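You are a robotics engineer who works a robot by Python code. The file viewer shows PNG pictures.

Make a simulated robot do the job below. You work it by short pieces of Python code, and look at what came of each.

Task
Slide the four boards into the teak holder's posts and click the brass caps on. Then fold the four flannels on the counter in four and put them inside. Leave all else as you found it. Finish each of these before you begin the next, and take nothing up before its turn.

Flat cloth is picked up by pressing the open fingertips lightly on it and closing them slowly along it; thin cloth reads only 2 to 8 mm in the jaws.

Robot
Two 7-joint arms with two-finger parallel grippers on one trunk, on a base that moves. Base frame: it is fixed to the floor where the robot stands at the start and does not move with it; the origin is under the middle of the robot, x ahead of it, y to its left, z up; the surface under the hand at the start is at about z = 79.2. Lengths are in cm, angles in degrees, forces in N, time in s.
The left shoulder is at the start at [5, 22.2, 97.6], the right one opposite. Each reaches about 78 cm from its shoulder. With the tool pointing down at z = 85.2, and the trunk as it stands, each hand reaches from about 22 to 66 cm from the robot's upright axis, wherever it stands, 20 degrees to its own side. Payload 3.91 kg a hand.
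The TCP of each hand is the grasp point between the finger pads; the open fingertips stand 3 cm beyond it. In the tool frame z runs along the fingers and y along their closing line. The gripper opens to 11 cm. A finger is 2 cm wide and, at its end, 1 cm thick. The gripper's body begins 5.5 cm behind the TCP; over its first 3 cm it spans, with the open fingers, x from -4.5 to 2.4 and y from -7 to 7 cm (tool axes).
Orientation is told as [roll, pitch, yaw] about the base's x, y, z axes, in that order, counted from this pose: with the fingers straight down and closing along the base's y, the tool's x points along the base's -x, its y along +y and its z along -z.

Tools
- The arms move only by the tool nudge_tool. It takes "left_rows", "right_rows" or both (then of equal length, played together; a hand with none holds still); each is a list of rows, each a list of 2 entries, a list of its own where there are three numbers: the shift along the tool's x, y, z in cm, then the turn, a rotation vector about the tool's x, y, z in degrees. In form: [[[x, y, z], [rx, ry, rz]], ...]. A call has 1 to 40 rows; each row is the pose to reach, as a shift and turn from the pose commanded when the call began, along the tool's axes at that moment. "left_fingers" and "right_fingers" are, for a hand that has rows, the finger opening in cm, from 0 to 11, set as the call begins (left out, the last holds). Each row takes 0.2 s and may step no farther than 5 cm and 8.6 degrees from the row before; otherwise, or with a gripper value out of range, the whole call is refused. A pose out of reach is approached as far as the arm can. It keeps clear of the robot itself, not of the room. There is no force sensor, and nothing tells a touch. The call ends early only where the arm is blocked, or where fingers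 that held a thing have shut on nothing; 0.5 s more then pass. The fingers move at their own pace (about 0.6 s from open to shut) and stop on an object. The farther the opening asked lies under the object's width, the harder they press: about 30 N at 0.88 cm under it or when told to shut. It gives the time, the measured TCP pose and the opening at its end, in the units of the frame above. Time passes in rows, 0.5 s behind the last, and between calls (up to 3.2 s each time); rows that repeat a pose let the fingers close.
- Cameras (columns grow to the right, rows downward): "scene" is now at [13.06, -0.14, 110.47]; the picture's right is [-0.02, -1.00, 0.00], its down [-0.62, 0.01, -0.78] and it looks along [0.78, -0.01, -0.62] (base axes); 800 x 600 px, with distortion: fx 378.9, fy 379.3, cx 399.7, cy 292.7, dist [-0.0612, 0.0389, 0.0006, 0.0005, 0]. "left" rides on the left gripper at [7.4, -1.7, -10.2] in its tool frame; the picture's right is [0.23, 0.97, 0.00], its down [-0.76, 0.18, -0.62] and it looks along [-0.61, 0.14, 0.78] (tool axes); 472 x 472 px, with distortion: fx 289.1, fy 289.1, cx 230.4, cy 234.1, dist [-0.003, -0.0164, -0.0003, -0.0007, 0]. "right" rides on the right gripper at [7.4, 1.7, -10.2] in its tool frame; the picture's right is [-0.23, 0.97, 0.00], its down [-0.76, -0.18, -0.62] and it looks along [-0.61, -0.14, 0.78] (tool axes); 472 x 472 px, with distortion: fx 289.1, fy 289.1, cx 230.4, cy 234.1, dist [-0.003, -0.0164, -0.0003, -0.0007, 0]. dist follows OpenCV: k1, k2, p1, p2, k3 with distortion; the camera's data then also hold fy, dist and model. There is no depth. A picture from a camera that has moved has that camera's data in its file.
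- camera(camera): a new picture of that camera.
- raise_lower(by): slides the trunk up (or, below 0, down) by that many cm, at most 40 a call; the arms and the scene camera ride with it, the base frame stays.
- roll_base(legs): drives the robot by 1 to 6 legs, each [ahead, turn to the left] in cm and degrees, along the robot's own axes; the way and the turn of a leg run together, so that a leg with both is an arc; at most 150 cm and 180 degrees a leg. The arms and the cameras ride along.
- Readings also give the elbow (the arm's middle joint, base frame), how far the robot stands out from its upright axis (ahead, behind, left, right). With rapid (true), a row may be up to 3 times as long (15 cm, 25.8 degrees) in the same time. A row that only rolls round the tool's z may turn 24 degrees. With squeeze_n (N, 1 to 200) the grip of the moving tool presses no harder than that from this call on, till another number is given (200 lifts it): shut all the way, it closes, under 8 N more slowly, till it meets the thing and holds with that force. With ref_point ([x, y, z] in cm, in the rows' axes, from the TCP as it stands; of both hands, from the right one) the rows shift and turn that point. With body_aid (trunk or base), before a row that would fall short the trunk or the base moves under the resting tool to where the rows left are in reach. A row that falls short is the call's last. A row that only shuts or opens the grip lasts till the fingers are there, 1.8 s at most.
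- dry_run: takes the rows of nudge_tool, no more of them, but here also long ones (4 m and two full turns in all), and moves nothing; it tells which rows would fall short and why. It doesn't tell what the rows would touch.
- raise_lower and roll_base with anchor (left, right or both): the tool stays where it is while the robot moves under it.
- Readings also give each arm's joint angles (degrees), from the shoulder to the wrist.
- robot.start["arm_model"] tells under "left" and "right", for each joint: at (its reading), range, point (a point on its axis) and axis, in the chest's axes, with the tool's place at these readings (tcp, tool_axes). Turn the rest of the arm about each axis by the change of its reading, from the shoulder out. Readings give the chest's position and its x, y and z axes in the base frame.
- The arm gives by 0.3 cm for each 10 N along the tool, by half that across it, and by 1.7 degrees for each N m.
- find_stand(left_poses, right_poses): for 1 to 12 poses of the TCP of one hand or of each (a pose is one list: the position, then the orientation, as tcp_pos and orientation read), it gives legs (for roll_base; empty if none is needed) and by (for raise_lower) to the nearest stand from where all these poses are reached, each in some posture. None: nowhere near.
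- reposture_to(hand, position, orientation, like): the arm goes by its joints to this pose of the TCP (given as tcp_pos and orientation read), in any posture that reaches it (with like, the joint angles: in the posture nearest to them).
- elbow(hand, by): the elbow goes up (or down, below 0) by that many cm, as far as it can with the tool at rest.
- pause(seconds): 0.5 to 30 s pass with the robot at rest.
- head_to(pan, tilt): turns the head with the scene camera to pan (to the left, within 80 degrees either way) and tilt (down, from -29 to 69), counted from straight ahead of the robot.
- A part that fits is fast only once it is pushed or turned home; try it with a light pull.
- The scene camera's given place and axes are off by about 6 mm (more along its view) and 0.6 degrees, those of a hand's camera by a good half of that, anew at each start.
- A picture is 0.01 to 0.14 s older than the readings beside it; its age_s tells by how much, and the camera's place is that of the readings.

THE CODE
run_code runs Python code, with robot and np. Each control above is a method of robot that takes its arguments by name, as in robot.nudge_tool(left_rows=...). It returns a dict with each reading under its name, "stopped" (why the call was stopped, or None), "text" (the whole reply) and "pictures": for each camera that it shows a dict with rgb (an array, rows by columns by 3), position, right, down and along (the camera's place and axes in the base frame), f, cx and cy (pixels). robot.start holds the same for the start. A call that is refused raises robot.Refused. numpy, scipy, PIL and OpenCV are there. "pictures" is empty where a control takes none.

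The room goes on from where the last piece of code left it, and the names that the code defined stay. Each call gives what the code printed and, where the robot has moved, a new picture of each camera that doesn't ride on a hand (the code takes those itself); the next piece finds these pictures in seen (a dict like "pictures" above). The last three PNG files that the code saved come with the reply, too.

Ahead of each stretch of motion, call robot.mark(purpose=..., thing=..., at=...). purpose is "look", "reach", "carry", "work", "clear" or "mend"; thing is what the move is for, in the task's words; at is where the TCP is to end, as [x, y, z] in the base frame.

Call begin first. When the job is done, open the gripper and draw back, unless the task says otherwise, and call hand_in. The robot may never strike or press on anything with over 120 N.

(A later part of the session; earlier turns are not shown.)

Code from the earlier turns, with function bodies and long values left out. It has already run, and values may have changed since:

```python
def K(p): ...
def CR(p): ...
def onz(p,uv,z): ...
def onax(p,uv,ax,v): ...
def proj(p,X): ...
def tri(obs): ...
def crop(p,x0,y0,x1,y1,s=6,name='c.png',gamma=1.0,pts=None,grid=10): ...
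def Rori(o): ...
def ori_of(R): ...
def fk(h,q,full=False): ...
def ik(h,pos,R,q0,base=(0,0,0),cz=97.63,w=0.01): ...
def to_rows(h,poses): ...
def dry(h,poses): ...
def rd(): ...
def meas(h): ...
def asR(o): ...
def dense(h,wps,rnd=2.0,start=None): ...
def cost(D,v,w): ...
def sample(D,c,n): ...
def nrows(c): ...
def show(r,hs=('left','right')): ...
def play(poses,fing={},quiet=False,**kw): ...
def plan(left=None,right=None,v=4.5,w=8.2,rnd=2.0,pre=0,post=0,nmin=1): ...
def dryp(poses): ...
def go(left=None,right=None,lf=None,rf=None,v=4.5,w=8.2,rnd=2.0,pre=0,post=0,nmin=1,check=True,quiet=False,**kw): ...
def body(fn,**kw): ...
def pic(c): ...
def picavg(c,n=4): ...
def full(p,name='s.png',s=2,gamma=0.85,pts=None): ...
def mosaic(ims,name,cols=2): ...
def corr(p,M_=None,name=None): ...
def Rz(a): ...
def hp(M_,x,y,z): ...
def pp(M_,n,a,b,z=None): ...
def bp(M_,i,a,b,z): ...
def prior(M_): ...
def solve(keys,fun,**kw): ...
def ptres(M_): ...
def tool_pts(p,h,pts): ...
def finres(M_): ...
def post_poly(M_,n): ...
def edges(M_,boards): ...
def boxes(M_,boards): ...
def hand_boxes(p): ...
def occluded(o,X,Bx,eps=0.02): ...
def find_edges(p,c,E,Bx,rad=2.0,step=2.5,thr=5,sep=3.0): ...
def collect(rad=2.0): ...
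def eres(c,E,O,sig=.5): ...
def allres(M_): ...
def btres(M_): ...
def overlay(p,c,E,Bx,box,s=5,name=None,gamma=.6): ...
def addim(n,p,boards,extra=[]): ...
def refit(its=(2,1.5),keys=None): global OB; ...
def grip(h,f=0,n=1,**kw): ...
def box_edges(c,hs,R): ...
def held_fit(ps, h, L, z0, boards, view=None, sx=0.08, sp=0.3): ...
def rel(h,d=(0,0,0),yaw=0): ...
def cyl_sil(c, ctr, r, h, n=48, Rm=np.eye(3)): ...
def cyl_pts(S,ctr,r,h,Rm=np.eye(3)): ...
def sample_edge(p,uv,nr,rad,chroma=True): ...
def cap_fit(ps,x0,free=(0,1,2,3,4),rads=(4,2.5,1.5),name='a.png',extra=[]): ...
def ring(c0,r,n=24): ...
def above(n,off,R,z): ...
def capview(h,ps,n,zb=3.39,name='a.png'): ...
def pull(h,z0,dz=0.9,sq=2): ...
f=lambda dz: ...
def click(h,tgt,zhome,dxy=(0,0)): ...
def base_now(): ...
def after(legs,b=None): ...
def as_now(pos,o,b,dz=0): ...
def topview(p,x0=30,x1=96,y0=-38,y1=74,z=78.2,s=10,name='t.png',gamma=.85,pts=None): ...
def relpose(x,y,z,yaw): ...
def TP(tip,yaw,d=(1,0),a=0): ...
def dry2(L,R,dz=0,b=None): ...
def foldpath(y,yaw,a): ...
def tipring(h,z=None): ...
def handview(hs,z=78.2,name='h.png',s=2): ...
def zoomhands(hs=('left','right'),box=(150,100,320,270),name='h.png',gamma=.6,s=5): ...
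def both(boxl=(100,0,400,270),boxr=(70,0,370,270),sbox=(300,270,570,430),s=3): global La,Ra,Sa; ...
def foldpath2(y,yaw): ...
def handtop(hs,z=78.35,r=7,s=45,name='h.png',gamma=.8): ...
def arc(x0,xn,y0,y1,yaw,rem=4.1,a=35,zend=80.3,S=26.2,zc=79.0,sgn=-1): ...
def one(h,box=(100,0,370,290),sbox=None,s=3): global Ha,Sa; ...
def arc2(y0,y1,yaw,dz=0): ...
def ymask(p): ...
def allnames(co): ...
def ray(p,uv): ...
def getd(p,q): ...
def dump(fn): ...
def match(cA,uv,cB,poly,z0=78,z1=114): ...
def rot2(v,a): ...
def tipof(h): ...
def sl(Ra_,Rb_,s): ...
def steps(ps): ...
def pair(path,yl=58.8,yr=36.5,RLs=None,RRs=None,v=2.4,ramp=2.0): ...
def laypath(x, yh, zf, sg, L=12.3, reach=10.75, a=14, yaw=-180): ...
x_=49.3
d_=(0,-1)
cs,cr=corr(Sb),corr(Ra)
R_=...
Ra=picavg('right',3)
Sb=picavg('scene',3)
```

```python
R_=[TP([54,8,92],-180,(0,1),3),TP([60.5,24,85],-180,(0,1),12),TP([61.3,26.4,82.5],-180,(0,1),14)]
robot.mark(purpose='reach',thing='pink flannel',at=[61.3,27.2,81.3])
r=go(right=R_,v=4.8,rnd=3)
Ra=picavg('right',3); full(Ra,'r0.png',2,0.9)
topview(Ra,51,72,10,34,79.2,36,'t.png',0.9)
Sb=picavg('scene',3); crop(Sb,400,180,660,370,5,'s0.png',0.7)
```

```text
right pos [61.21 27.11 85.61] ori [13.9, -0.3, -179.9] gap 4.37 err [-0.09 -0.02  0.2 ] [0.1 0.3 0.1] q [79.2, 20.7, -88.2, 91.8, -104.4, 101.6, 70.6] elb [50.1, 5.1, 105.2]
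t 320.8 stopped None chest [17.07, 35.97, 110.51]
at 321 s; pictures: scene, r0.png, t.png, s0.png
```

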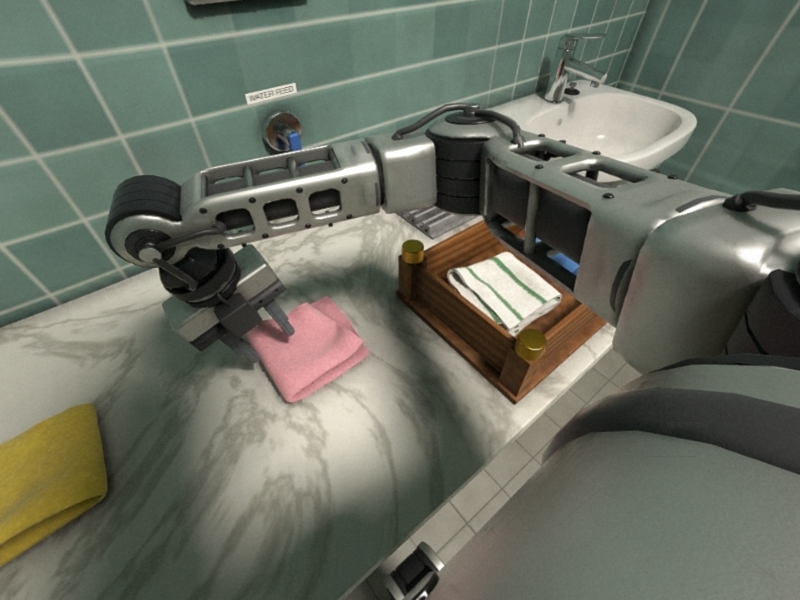

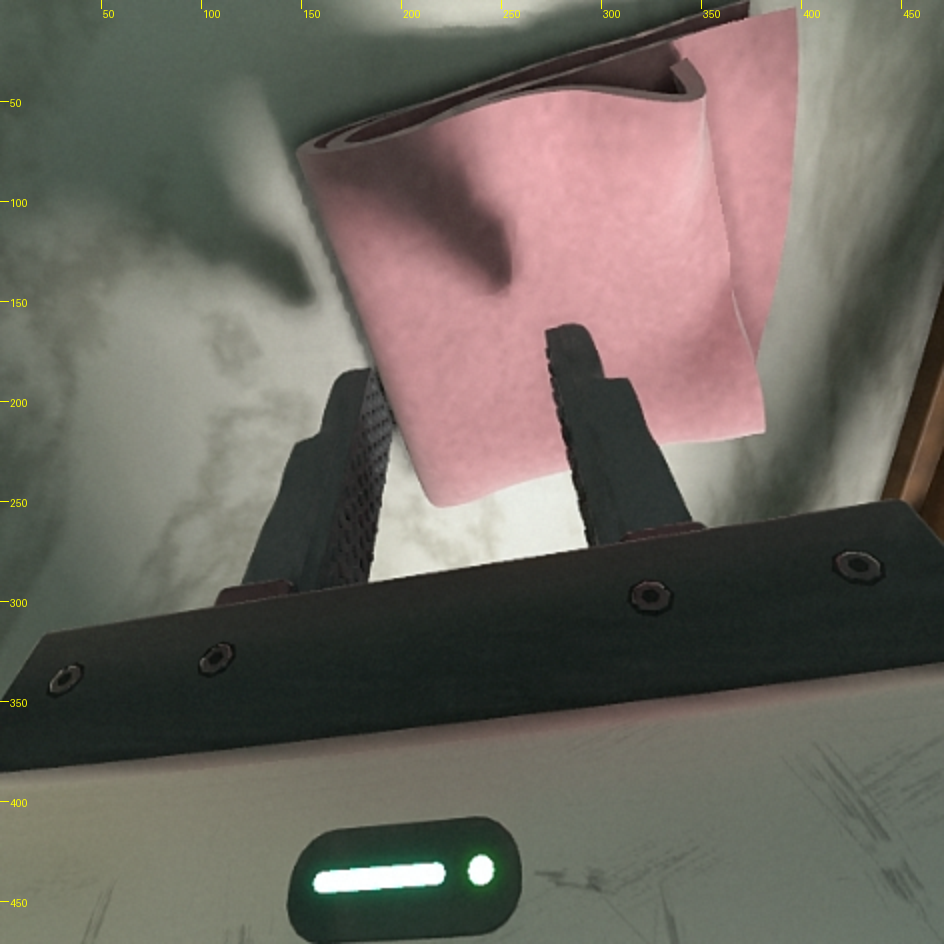

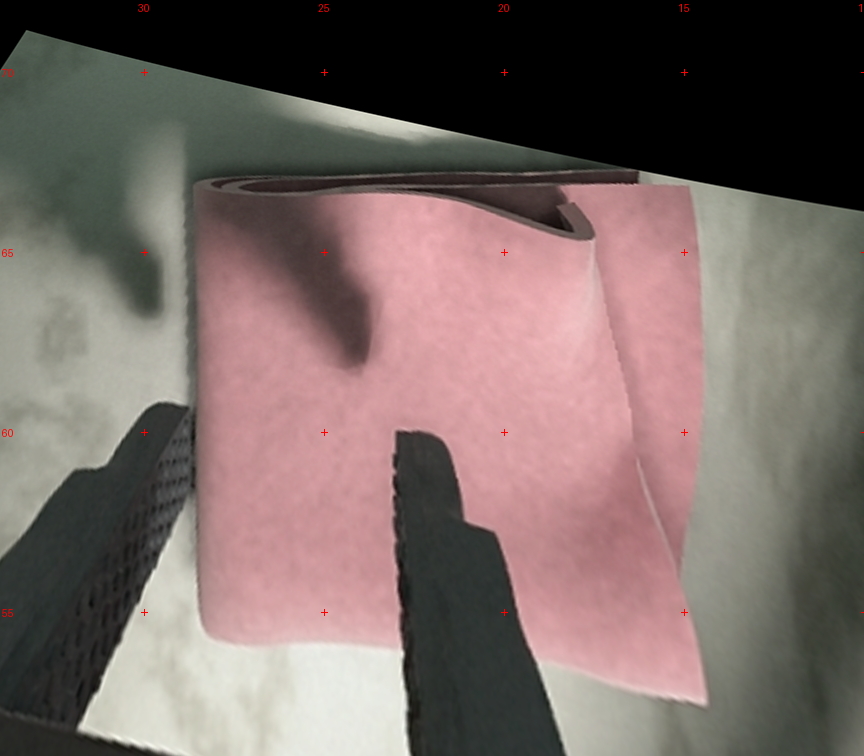

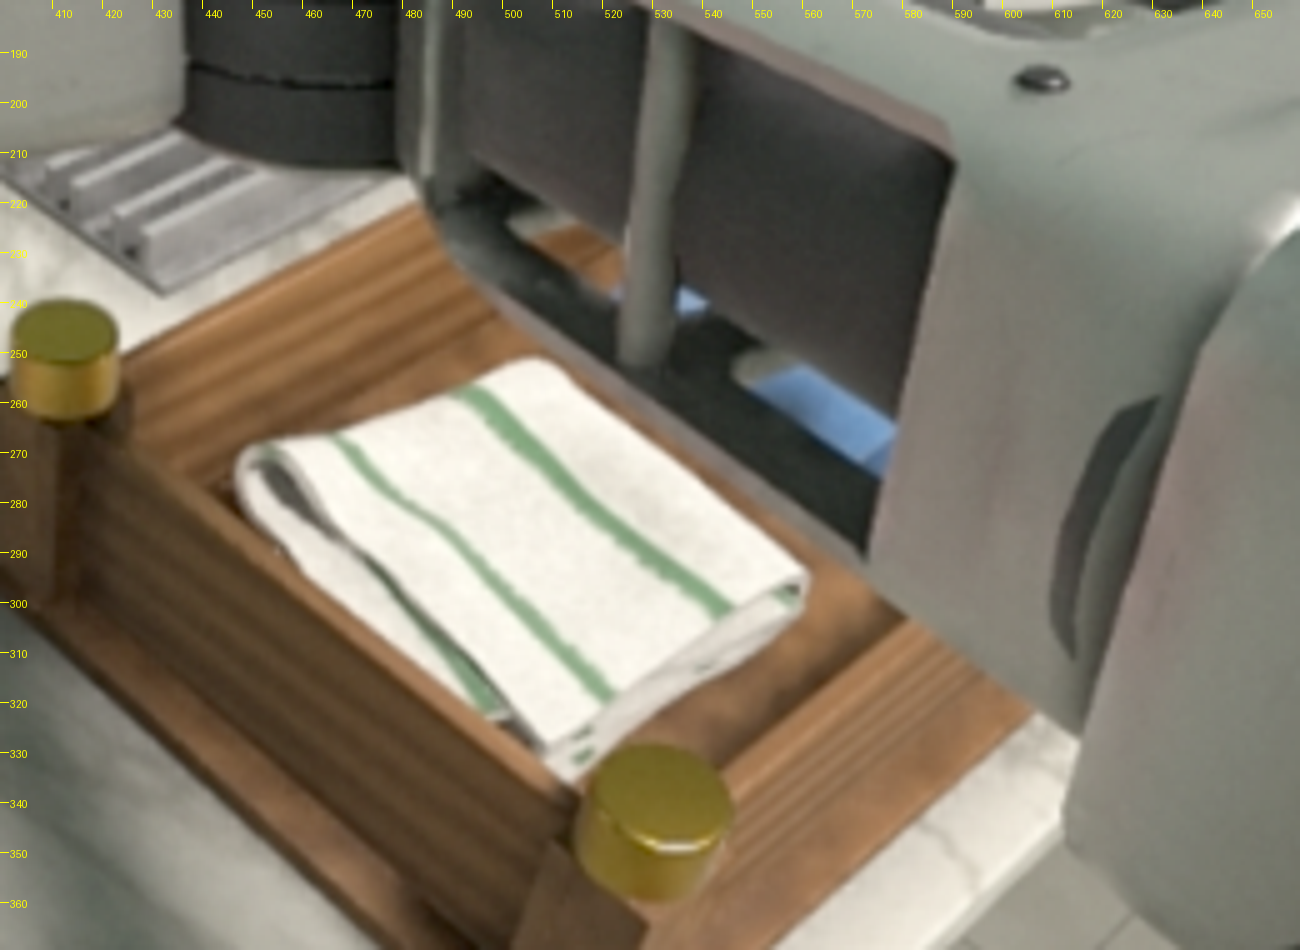

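```python
r=go(right=[TP([61.0,26.6,81.3],-180,(0,1),14),TP([61.0,26.6,78.42],-180,(0,1),14)],v=2,rnd=0.5)
Ra=picavg('right',2); crop(Ra,100,20,440,290,3,'r0.png',0.9)
if abs(meas('right')[0][2]-81.7)<0.15:
    r=grip('right',0,squeeze_n=20)
    Ra=picavg('right',2); crop(Ra,100,20,440,290,3,'r1.png',0.9)
    Sb=picavg('scene',2); crop(Sb,200,260,400,420,5,'s0.png',0.9)
```

```text
right pos [60.94 27.35 81.7 ] ori [13.9, -0.3, -179.9] gap 4.37 err [-0.06  0.02  0.37] [0.1 0.3 0.1] q [75.6, 19.9, -90.7, 90.0, -107.9, 97.7, 70.7] elb [49.8, 5.5, 103.4]
t 321.8 stopped None chest [17.04, 35.99, 110.51]
right pos [60.95 27.43 81.99] ori [14.0, -0.1, -179.9] gap 1.24 err [-0.05  0.1   0.66] [-0.   0.1  0.1] q [75.8, 19.8, -90.5, 90.1, -107.8, 98.0, 70.8] elb [49.9, 5.6, 103.5]
t 323.7 stopped None chest [17.01, 35.99, 110.51]
at 324 s; pictures: scene, r0.png, r1.png, s0.png
```

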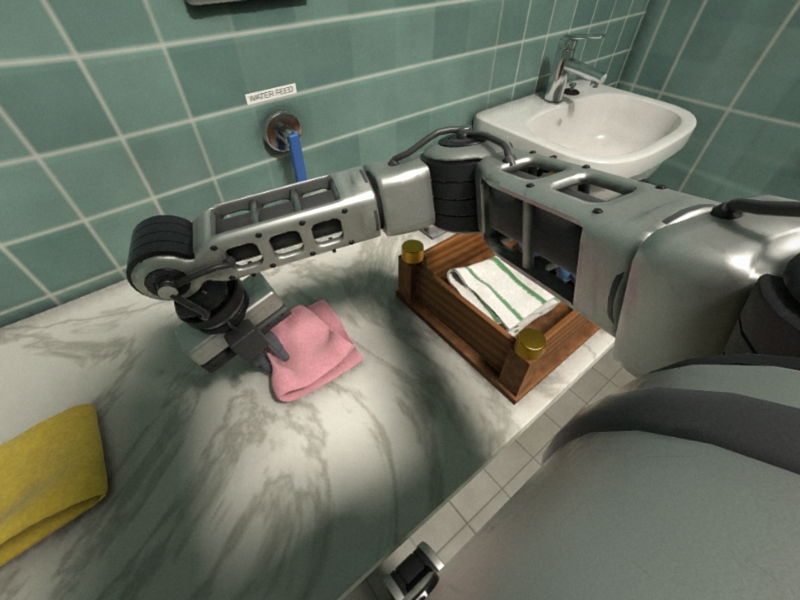

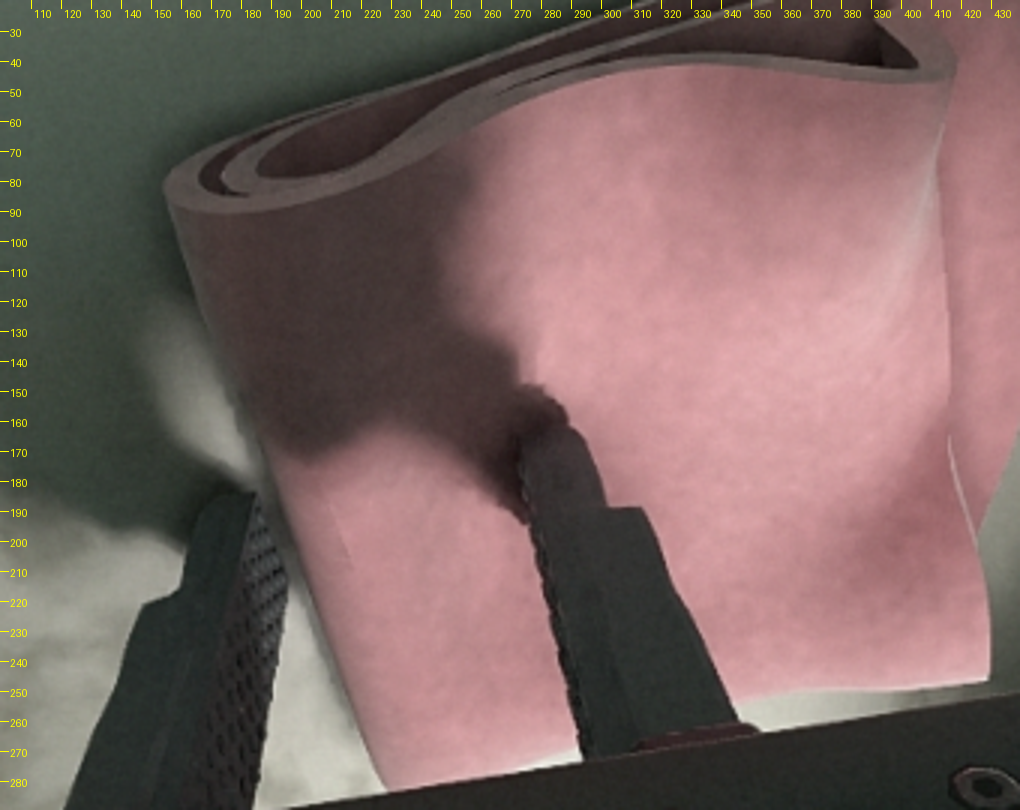

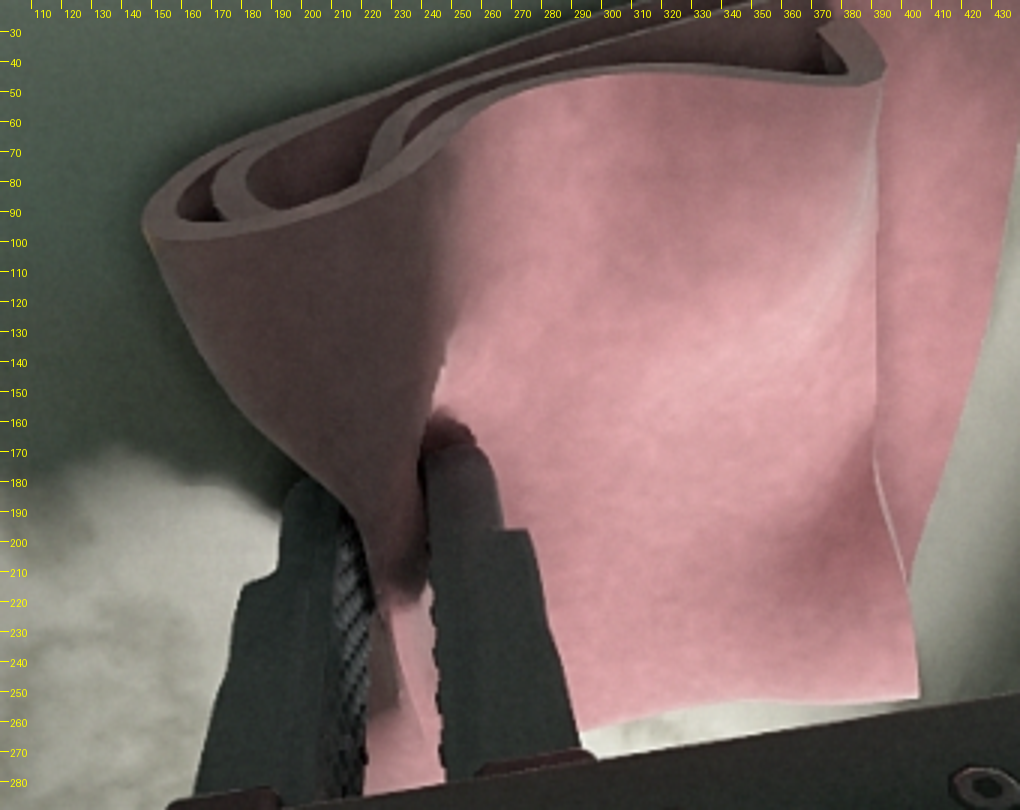

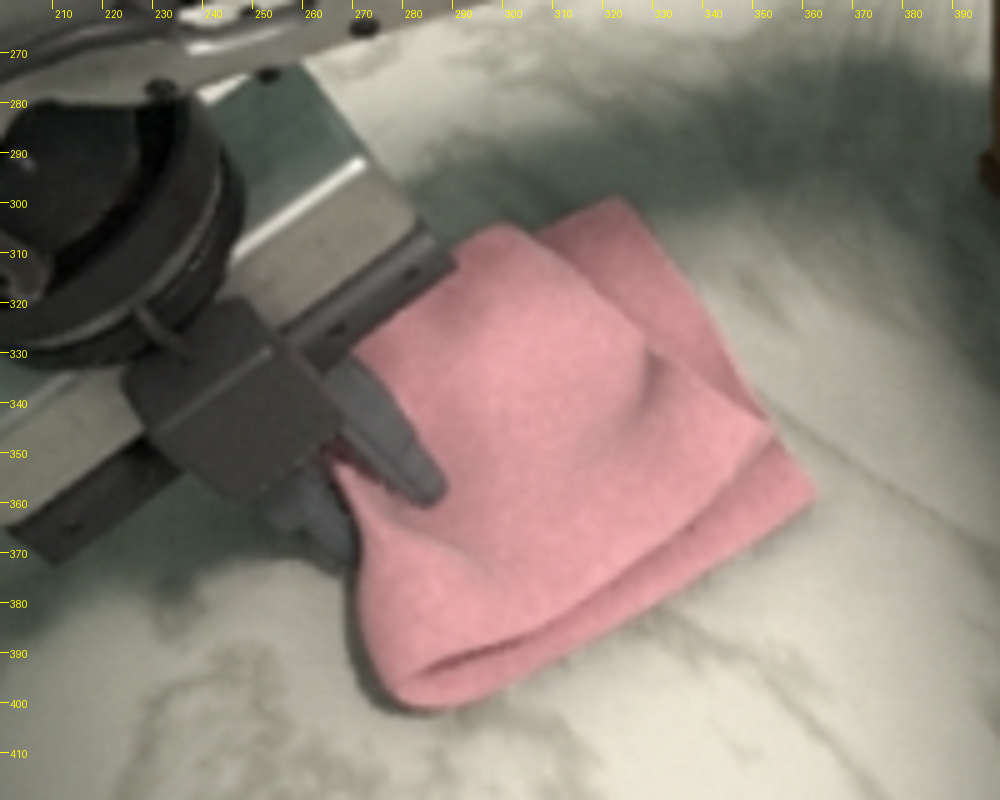

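```python
d_=(0,1)
R_=[TP([60.5,24.5,85],-180,d_,13),TP([57,19,95],-180,d_,11),TP([51,9,101.5],-180,d_,10),TP([49.3,-12,101],-180,d_,12),TP([49.3,-26,98],-180,d_,17)]
robot.mark(purpose='carry',thing='pink flannel',at=[49.3,-25,101])
r=go(right=R_,v=4.0,rnd=4)
Ra=picavg('right',2); full(Ra,'r0.png',2,0.8)
Sb=picavg('scene',2); crop(Sb,480,90,720,320,5,'s0.png',0.7)
```

```text
Traceback (most recent call last):
  File "code151", line 4, in <module>
    r=go(right=R_,v=4.0,rnd=4)
  File "code9", line 78, in go
    if 'every row is in reach' not in t or 'fall short' in t: raise RuntimeError(t)
                                                              ^^^^^^^^^^^^^^^^^^^^^
RuntimeError: right hand would fall short: row 15, 16 (row 15: joint 1, 3, 6 at its end (1 is at the shoulder); short by 1.6 cm and 0.0 degrees; another posture of the arm reaches the last pose; with body_aid the robot looks for a place from which the rows are in reach)
at 324 s; pictures: scene
```

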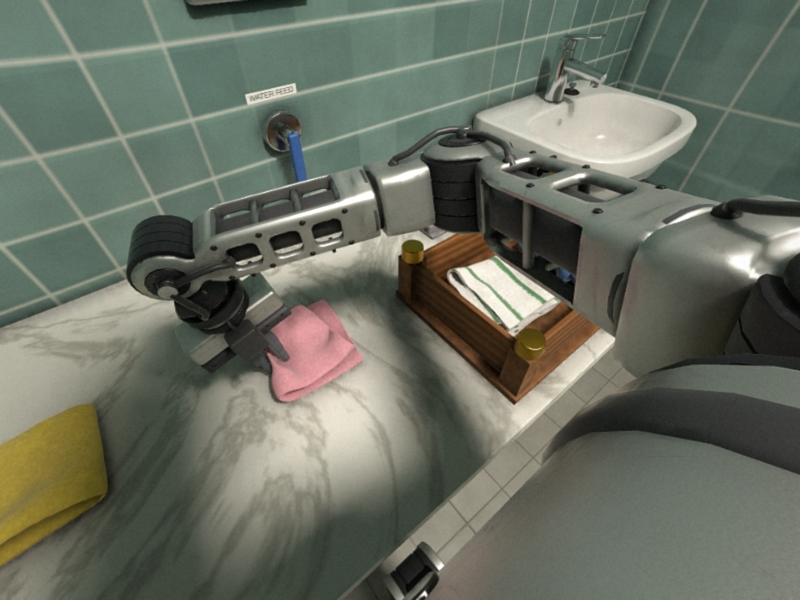

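```python
def tryp(R_,v=4.0,rnd=4):
    ps=plan(right=R_,v=v,rnd=rnd); t=dryp(ps); return str(t)[:170]
def layw(x,pts,sg): return [TP([x,y_,z_],-180,(0,sg),a_) for y_,z_,a_ in pts]
lay=[(-29.0,96,12),(-29.0,94.8,14),(-27.6,93.7,15),(-25.2,92.4,17),(-21.8,89.7,19),(-18.9,86.2,21),(-17.6,83.2,22)]
for a1,a2,z1,z2 in [(6,8,100,97.5),(3,5,100,97.5),(0,8,100,97.5),(0,12,100,97.5),(-5,10,100,97.5)]:
    R_=[TP([60.5,24.5,85],-180,d_,12),TP([57,19,95],-180,d_,7),TP([51,9,z1+1],-180,d_,a1),TP([49.3,-12,z1],-180,d_,a1),TP([49.3,-26,z2],-180,d_,a2)]
    print(a1,a2,tryp(R_),'|',tryp(R_+layw(49.3,lay,1),rnd=1))
```

```text
6 8 every row is in reach | every row is in reach
3 5 every row is in reach | every row is in reach
0 8 every row is in reach | every row is in reach
0 12 every row is in reach | every row is in reach
-5 10 every row is in reach | every row is in reach
at 324 s; pictures: scene
```

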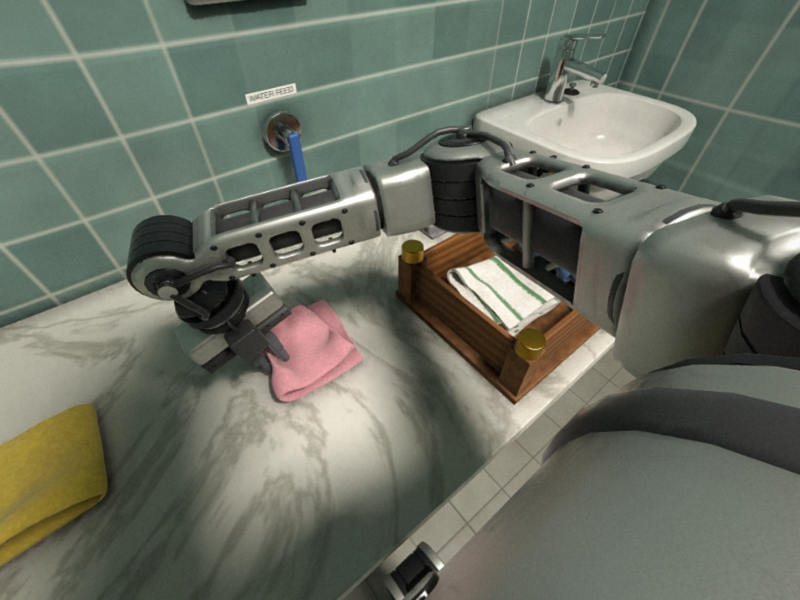

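```python
R_=[TP([60.5,24.5,85],-180,d_,12),TP([57,19,95],-180,d_,7),TP([51,9,101],-180,d_,2),TP([49.3,-12,100],-180,d_,2),TP([49.3,-26,97.5],-180,d_,10)]
robot.mark(purpose='carry',thing='pink flannel',at=[49.3,-25.5,100.5])
r=go(right=R_,v=4.0,rnd=4)
Ra=picavg('right',2); full(Ra,'r0.png',2,0.8)
Sb=picavg('scene',2); crop(Sb,480,90,720,320,5,'s0.png',0.7)
```

```text
right pos [ 49.42 -25.59 100.56] ori [9.8, -0.1, -179.8] gap 0.94 err [ 0.12 -0.11  0.11] [0.2 0.1 0.2] q [93.7, 92.7, -76.4, 84.1, -102.1, 105.5, -12.1] elb [22.6, -16.1, 110.9]
t 328.0 stopped None chest [17.08, 35.98, 110.36]
at 329 s; pictures: scene, r0.png, s0.png
```

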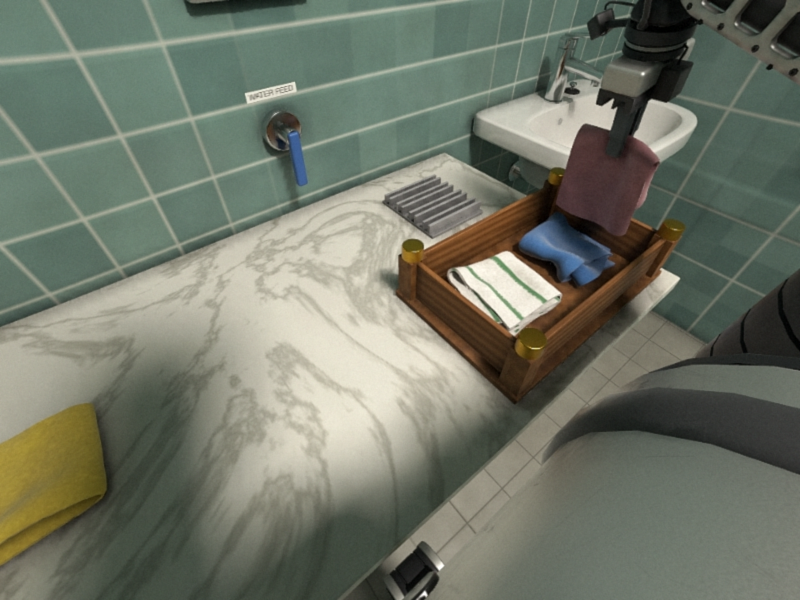

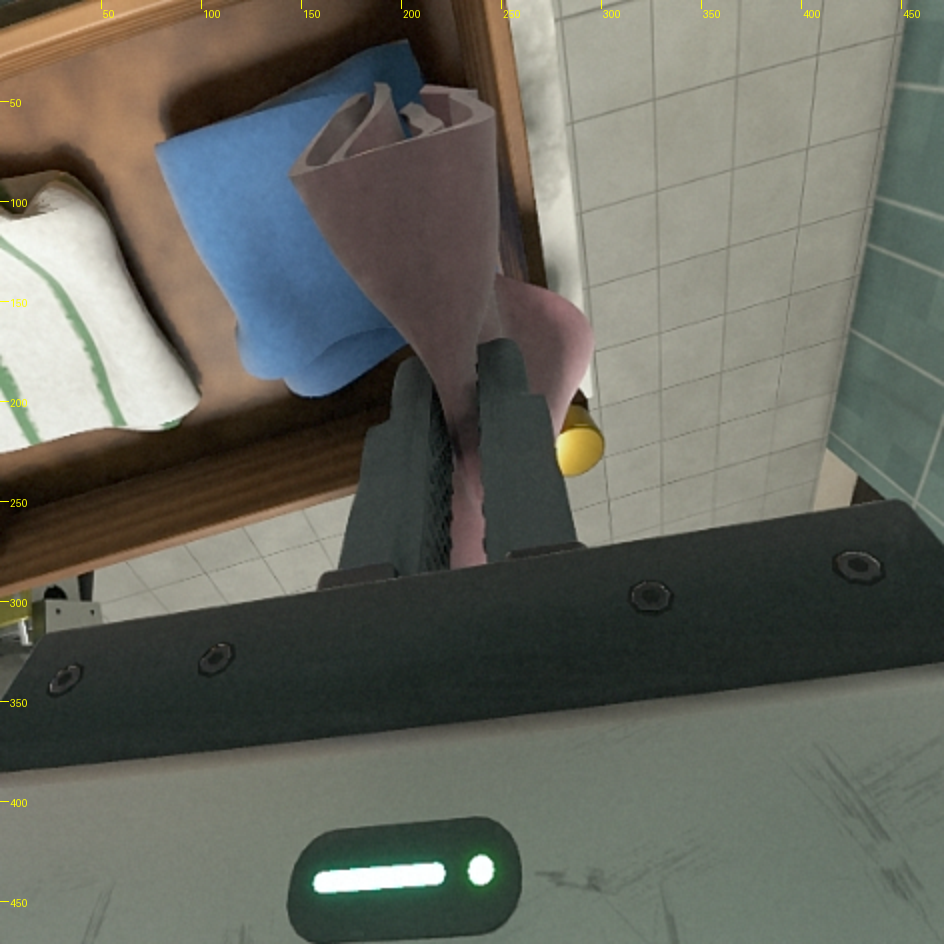

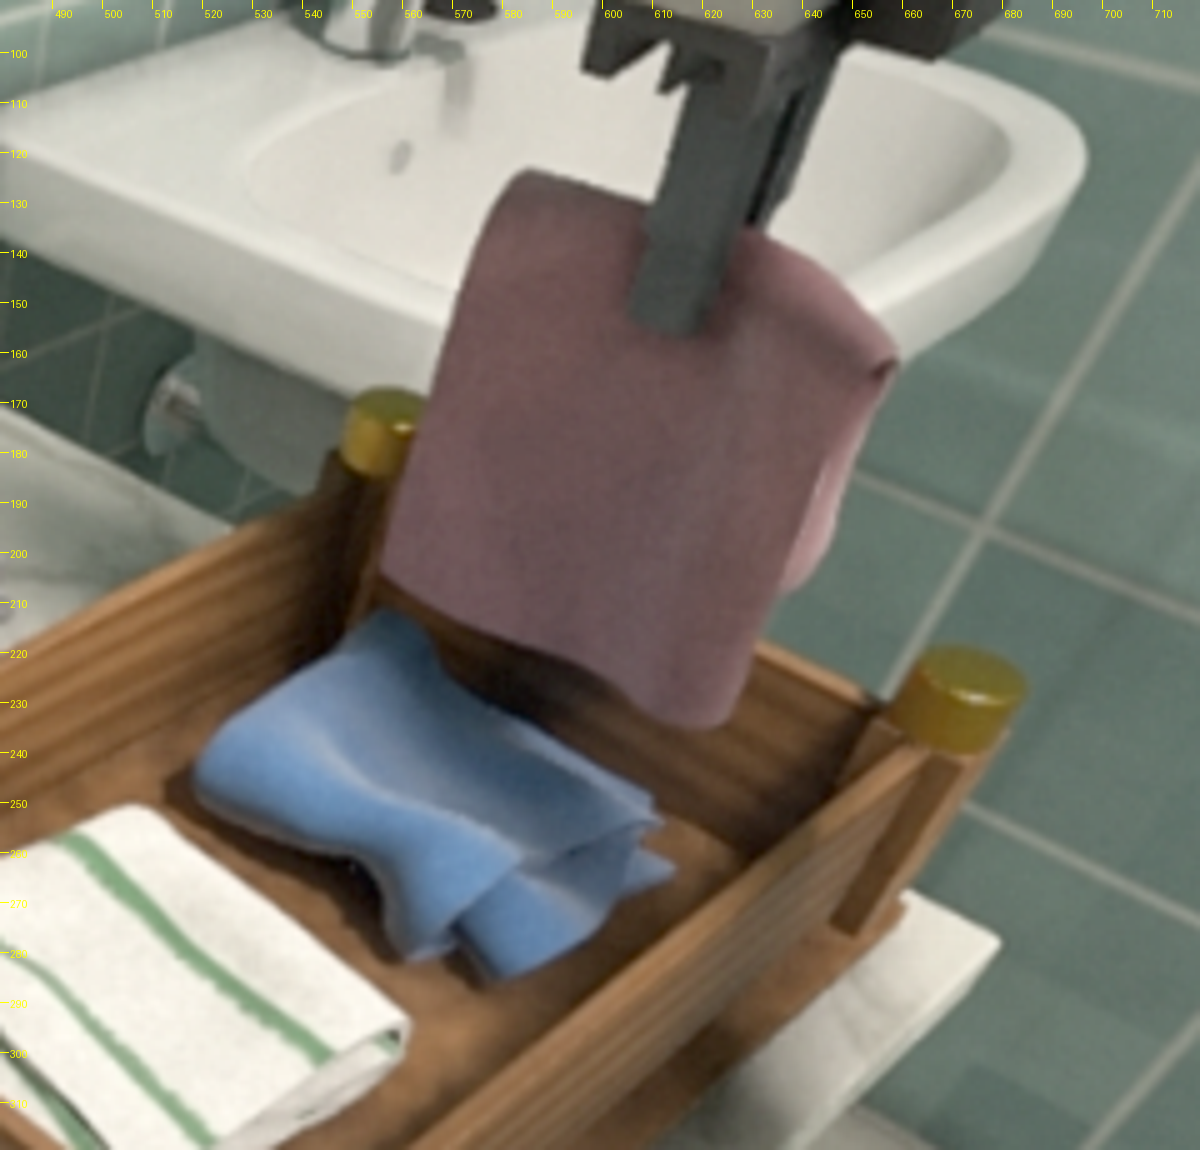

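```python
Ra=picavg('right',4); Sb=picavg('scene',4)
crop(Ra,60,0,310,210,5,'r0.png',0.7)
cs,cr=corr(Sb),corr(Ra)
print('far hem corner',tri([(cs,(556,204)),(cr,(190,43))]))
for uv in [(620,235),(590,221)]:
    print(uv,[np.round(onax(cs,uv,1,y_),1) for y_ in(-25,-27,-29)])
print('top-half tube',tri([(cs,(643,203)),(cr,(296,165))]))
print('blue tube',tri([(cs,(557,212)),(cr,(203,25))]))
print('blue far crease',tri([(cs,(519,243)),(cr,(79,73))]))
```

```text
far hem corner (array([ 55.59, -26.23,  85.36]), [array([1.7, 0.3]), array([-2.9, -3.4])])
(620, 235) [array([ 43.4, -25. ,  86.4]), array([ 44. , -27. ,  85.2]), array([ 44.5, -29. ,  83.9])]
(590, 221) [array([ 48.7, -25. ,  86.2]), array([ 49.4, -27. ,  84.9]), array([ 50.1, -29. ,  83.6])]
top-half tube (array([ 44.74, -32.52,  88.6 ]), [array([-1.4,  0.4]), array([1.5, 1.6])])
blue tube (array([ 56.05, -27.84,  82.83]), [array([-0.2, -0. ]), array([0.3, 0.4])])
blue far crease (array([ 55.36, -16.67,  81.4 ]), [array([0.4, 0.2]), array([-0.8, -0.8])])
at 330 s; pictures: r0.png
```

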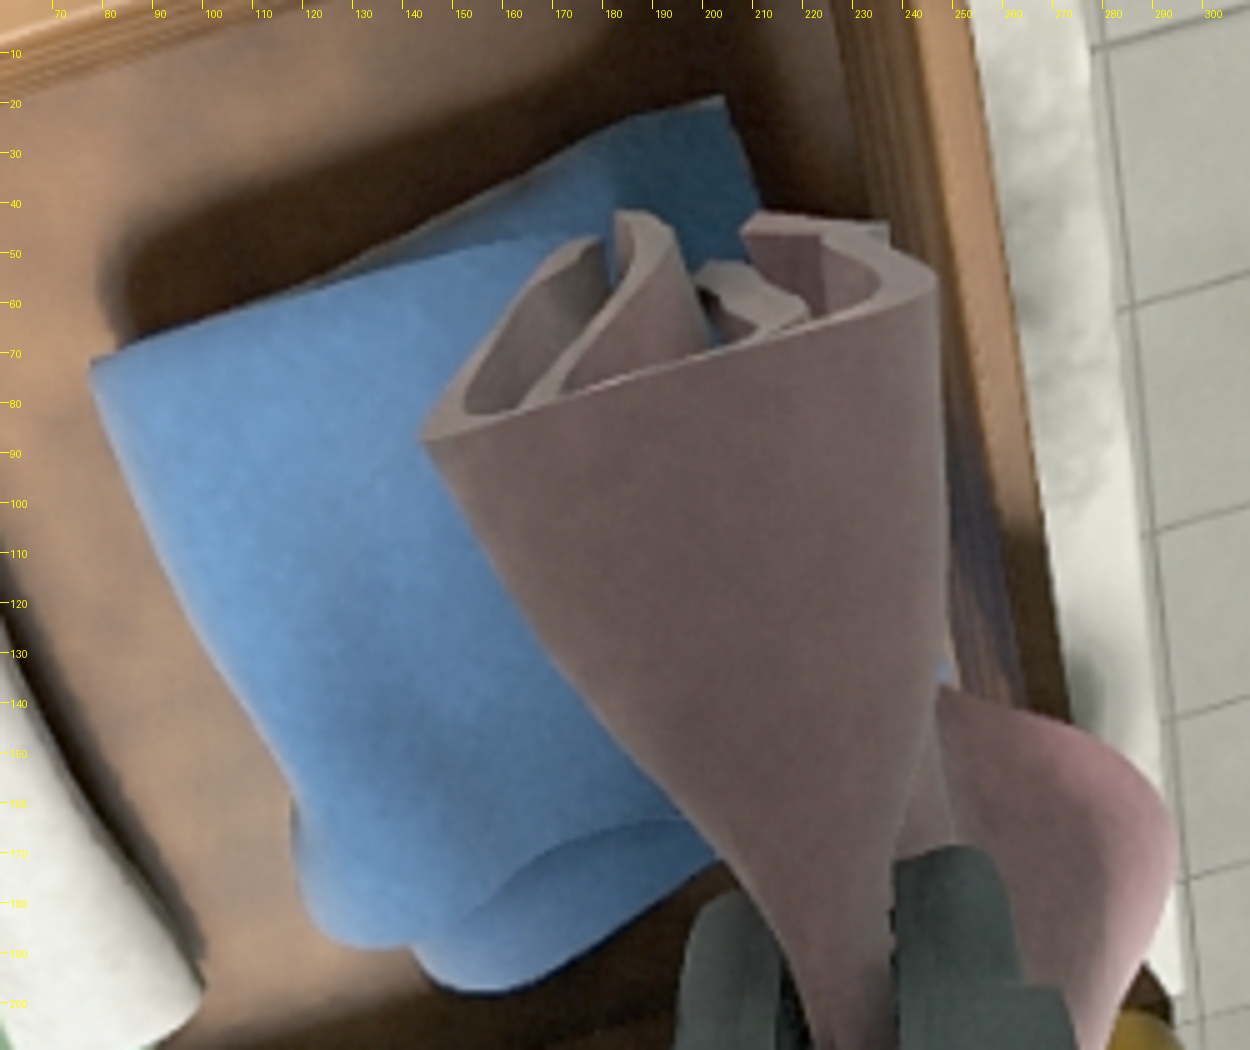

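```python
lay=[(-28.8,96.9,12),(-28.8,95.3,14),(-27.6,93.9,15),(-25.2,92.6,17),(-21.9,90.0,19),(-19.1,86.6,21),(-17.8,83.5,22)]
R_=layw(49.3,lay,1)
robot.mark(purpose='carry',thing='pink flannel',at=list(np.round(R_[-1][0],1)))
r=go(right=R_,v=1.7,rnd=1.0)
Ra=picavg('right',3); crop(Ra,100,0,472,280,3,'r0.png',0.8)
Sb=picavg('scene',3); crop(Sb,480,160,700,320,5,'s0.png',0.7)
topview(Ra,37,61,-33,-9,83,36,'t.png',0.7)
```

```text
right pos [ 49.36 -16.67  86.44] ori [21.5, -0.1, -179.9] gap 0.92 err [0.06 0.01 0.16] [0.5 0.1 0.1] q [76.8, 94.1, -89.7, 110.8, -114.3, 84.7, 20.2] elb [21.9, -16.1, 110.4]
t 333.4 stopped None chest [17.08, 35.98, 110.36]
at 333 s; pictures: scene, r0.png, s0.png, t.png
```

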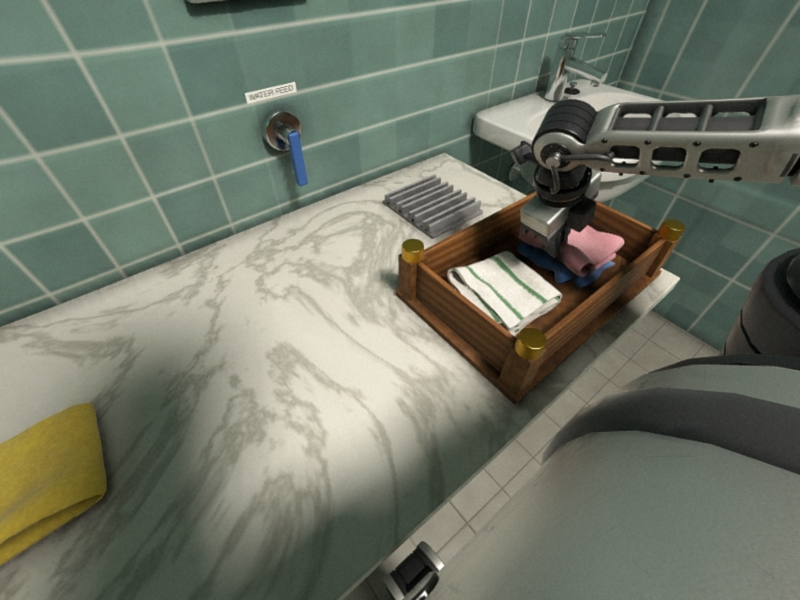

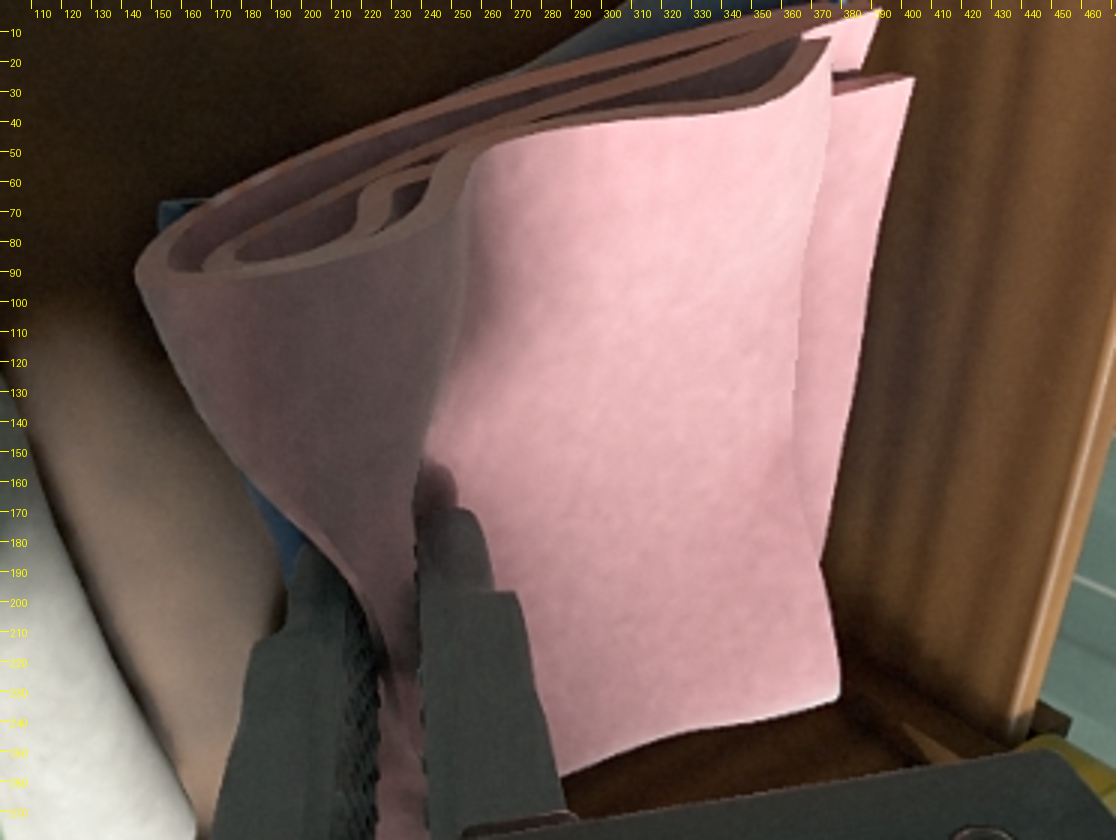

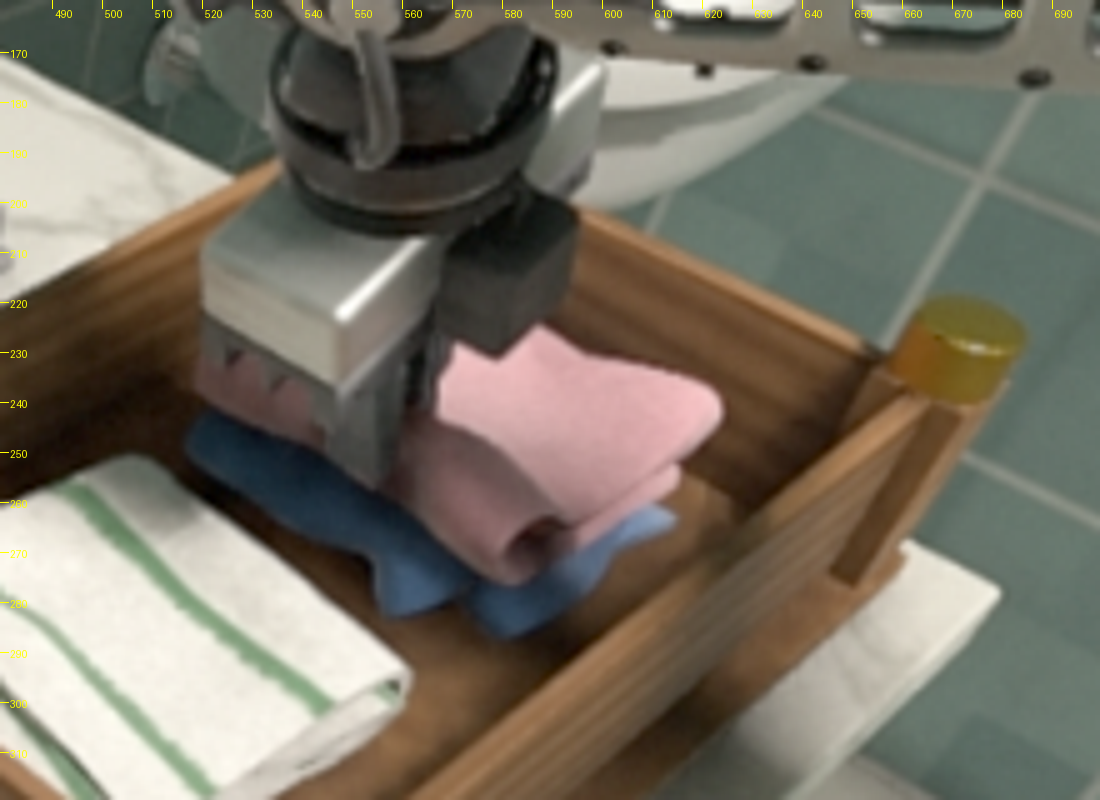

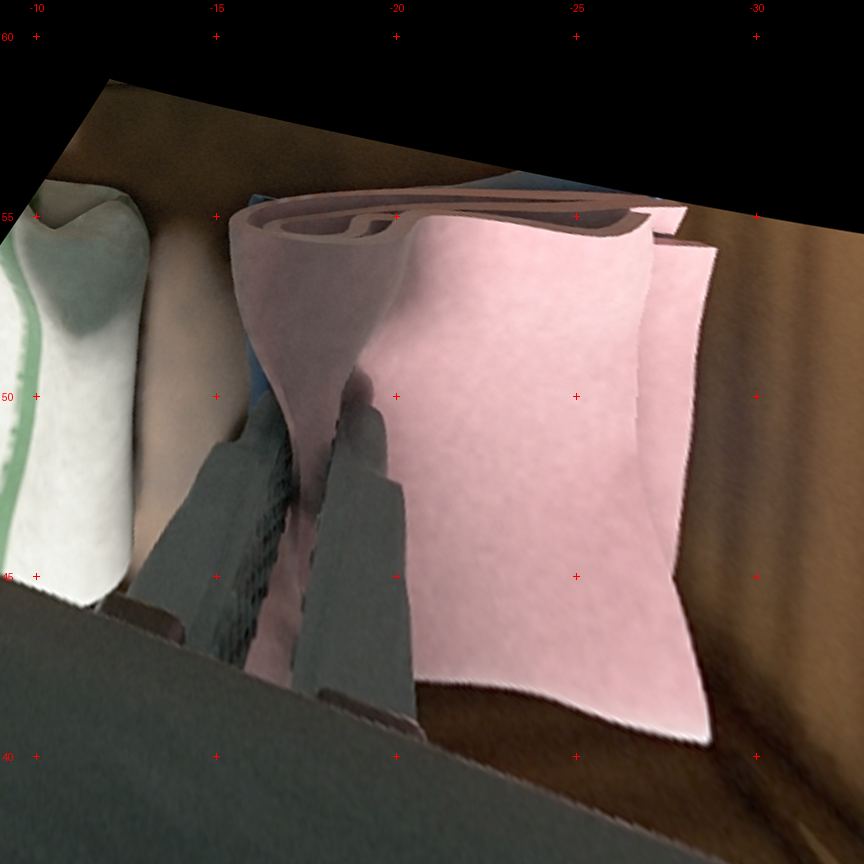

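```python
robot.mark(purpose='clear',thing='pink flannel',at=[51,-13,95])
R_=[TP([49.3,-17.9,83.5],-180,d_,21),TP([49.3,-17.2,85.8],-180,d_,15),TP([50,-16,89.5],-180,d_,7),TP([51,-13,92],-180,d_,1)]
r=go(right=R_,rf=4.4,v=2.4,rnd=1.5,pre=2,squeeze_n=200)
Ra=picavg('right',3); full(Ra,'r0.png',2,0.9)
Sb=picavg('scene',3); crop(Sb,420,160,680,350,5,'s0.png',0.8)
topview(Ra,37,61,-33,-3,83,32,'t.png',0.8)
```

```text
right pos [ 51.11 -12.95  95.15] ori [1.0, -0.2, -179.7] gap 4.42 err [ 0.11 -0.    0.15] [-0.   0.2  0.3] q [84.6, 92.7, -77.6, 103.4, -89.1, 97.0, 10.5] elb [22.7, -16.1, 110.7]
t 335.6 stopped None chest [17.09, 35.98, 110.36]
at 336 s; pictures: scene, r0.png, s0.png, t.png
```

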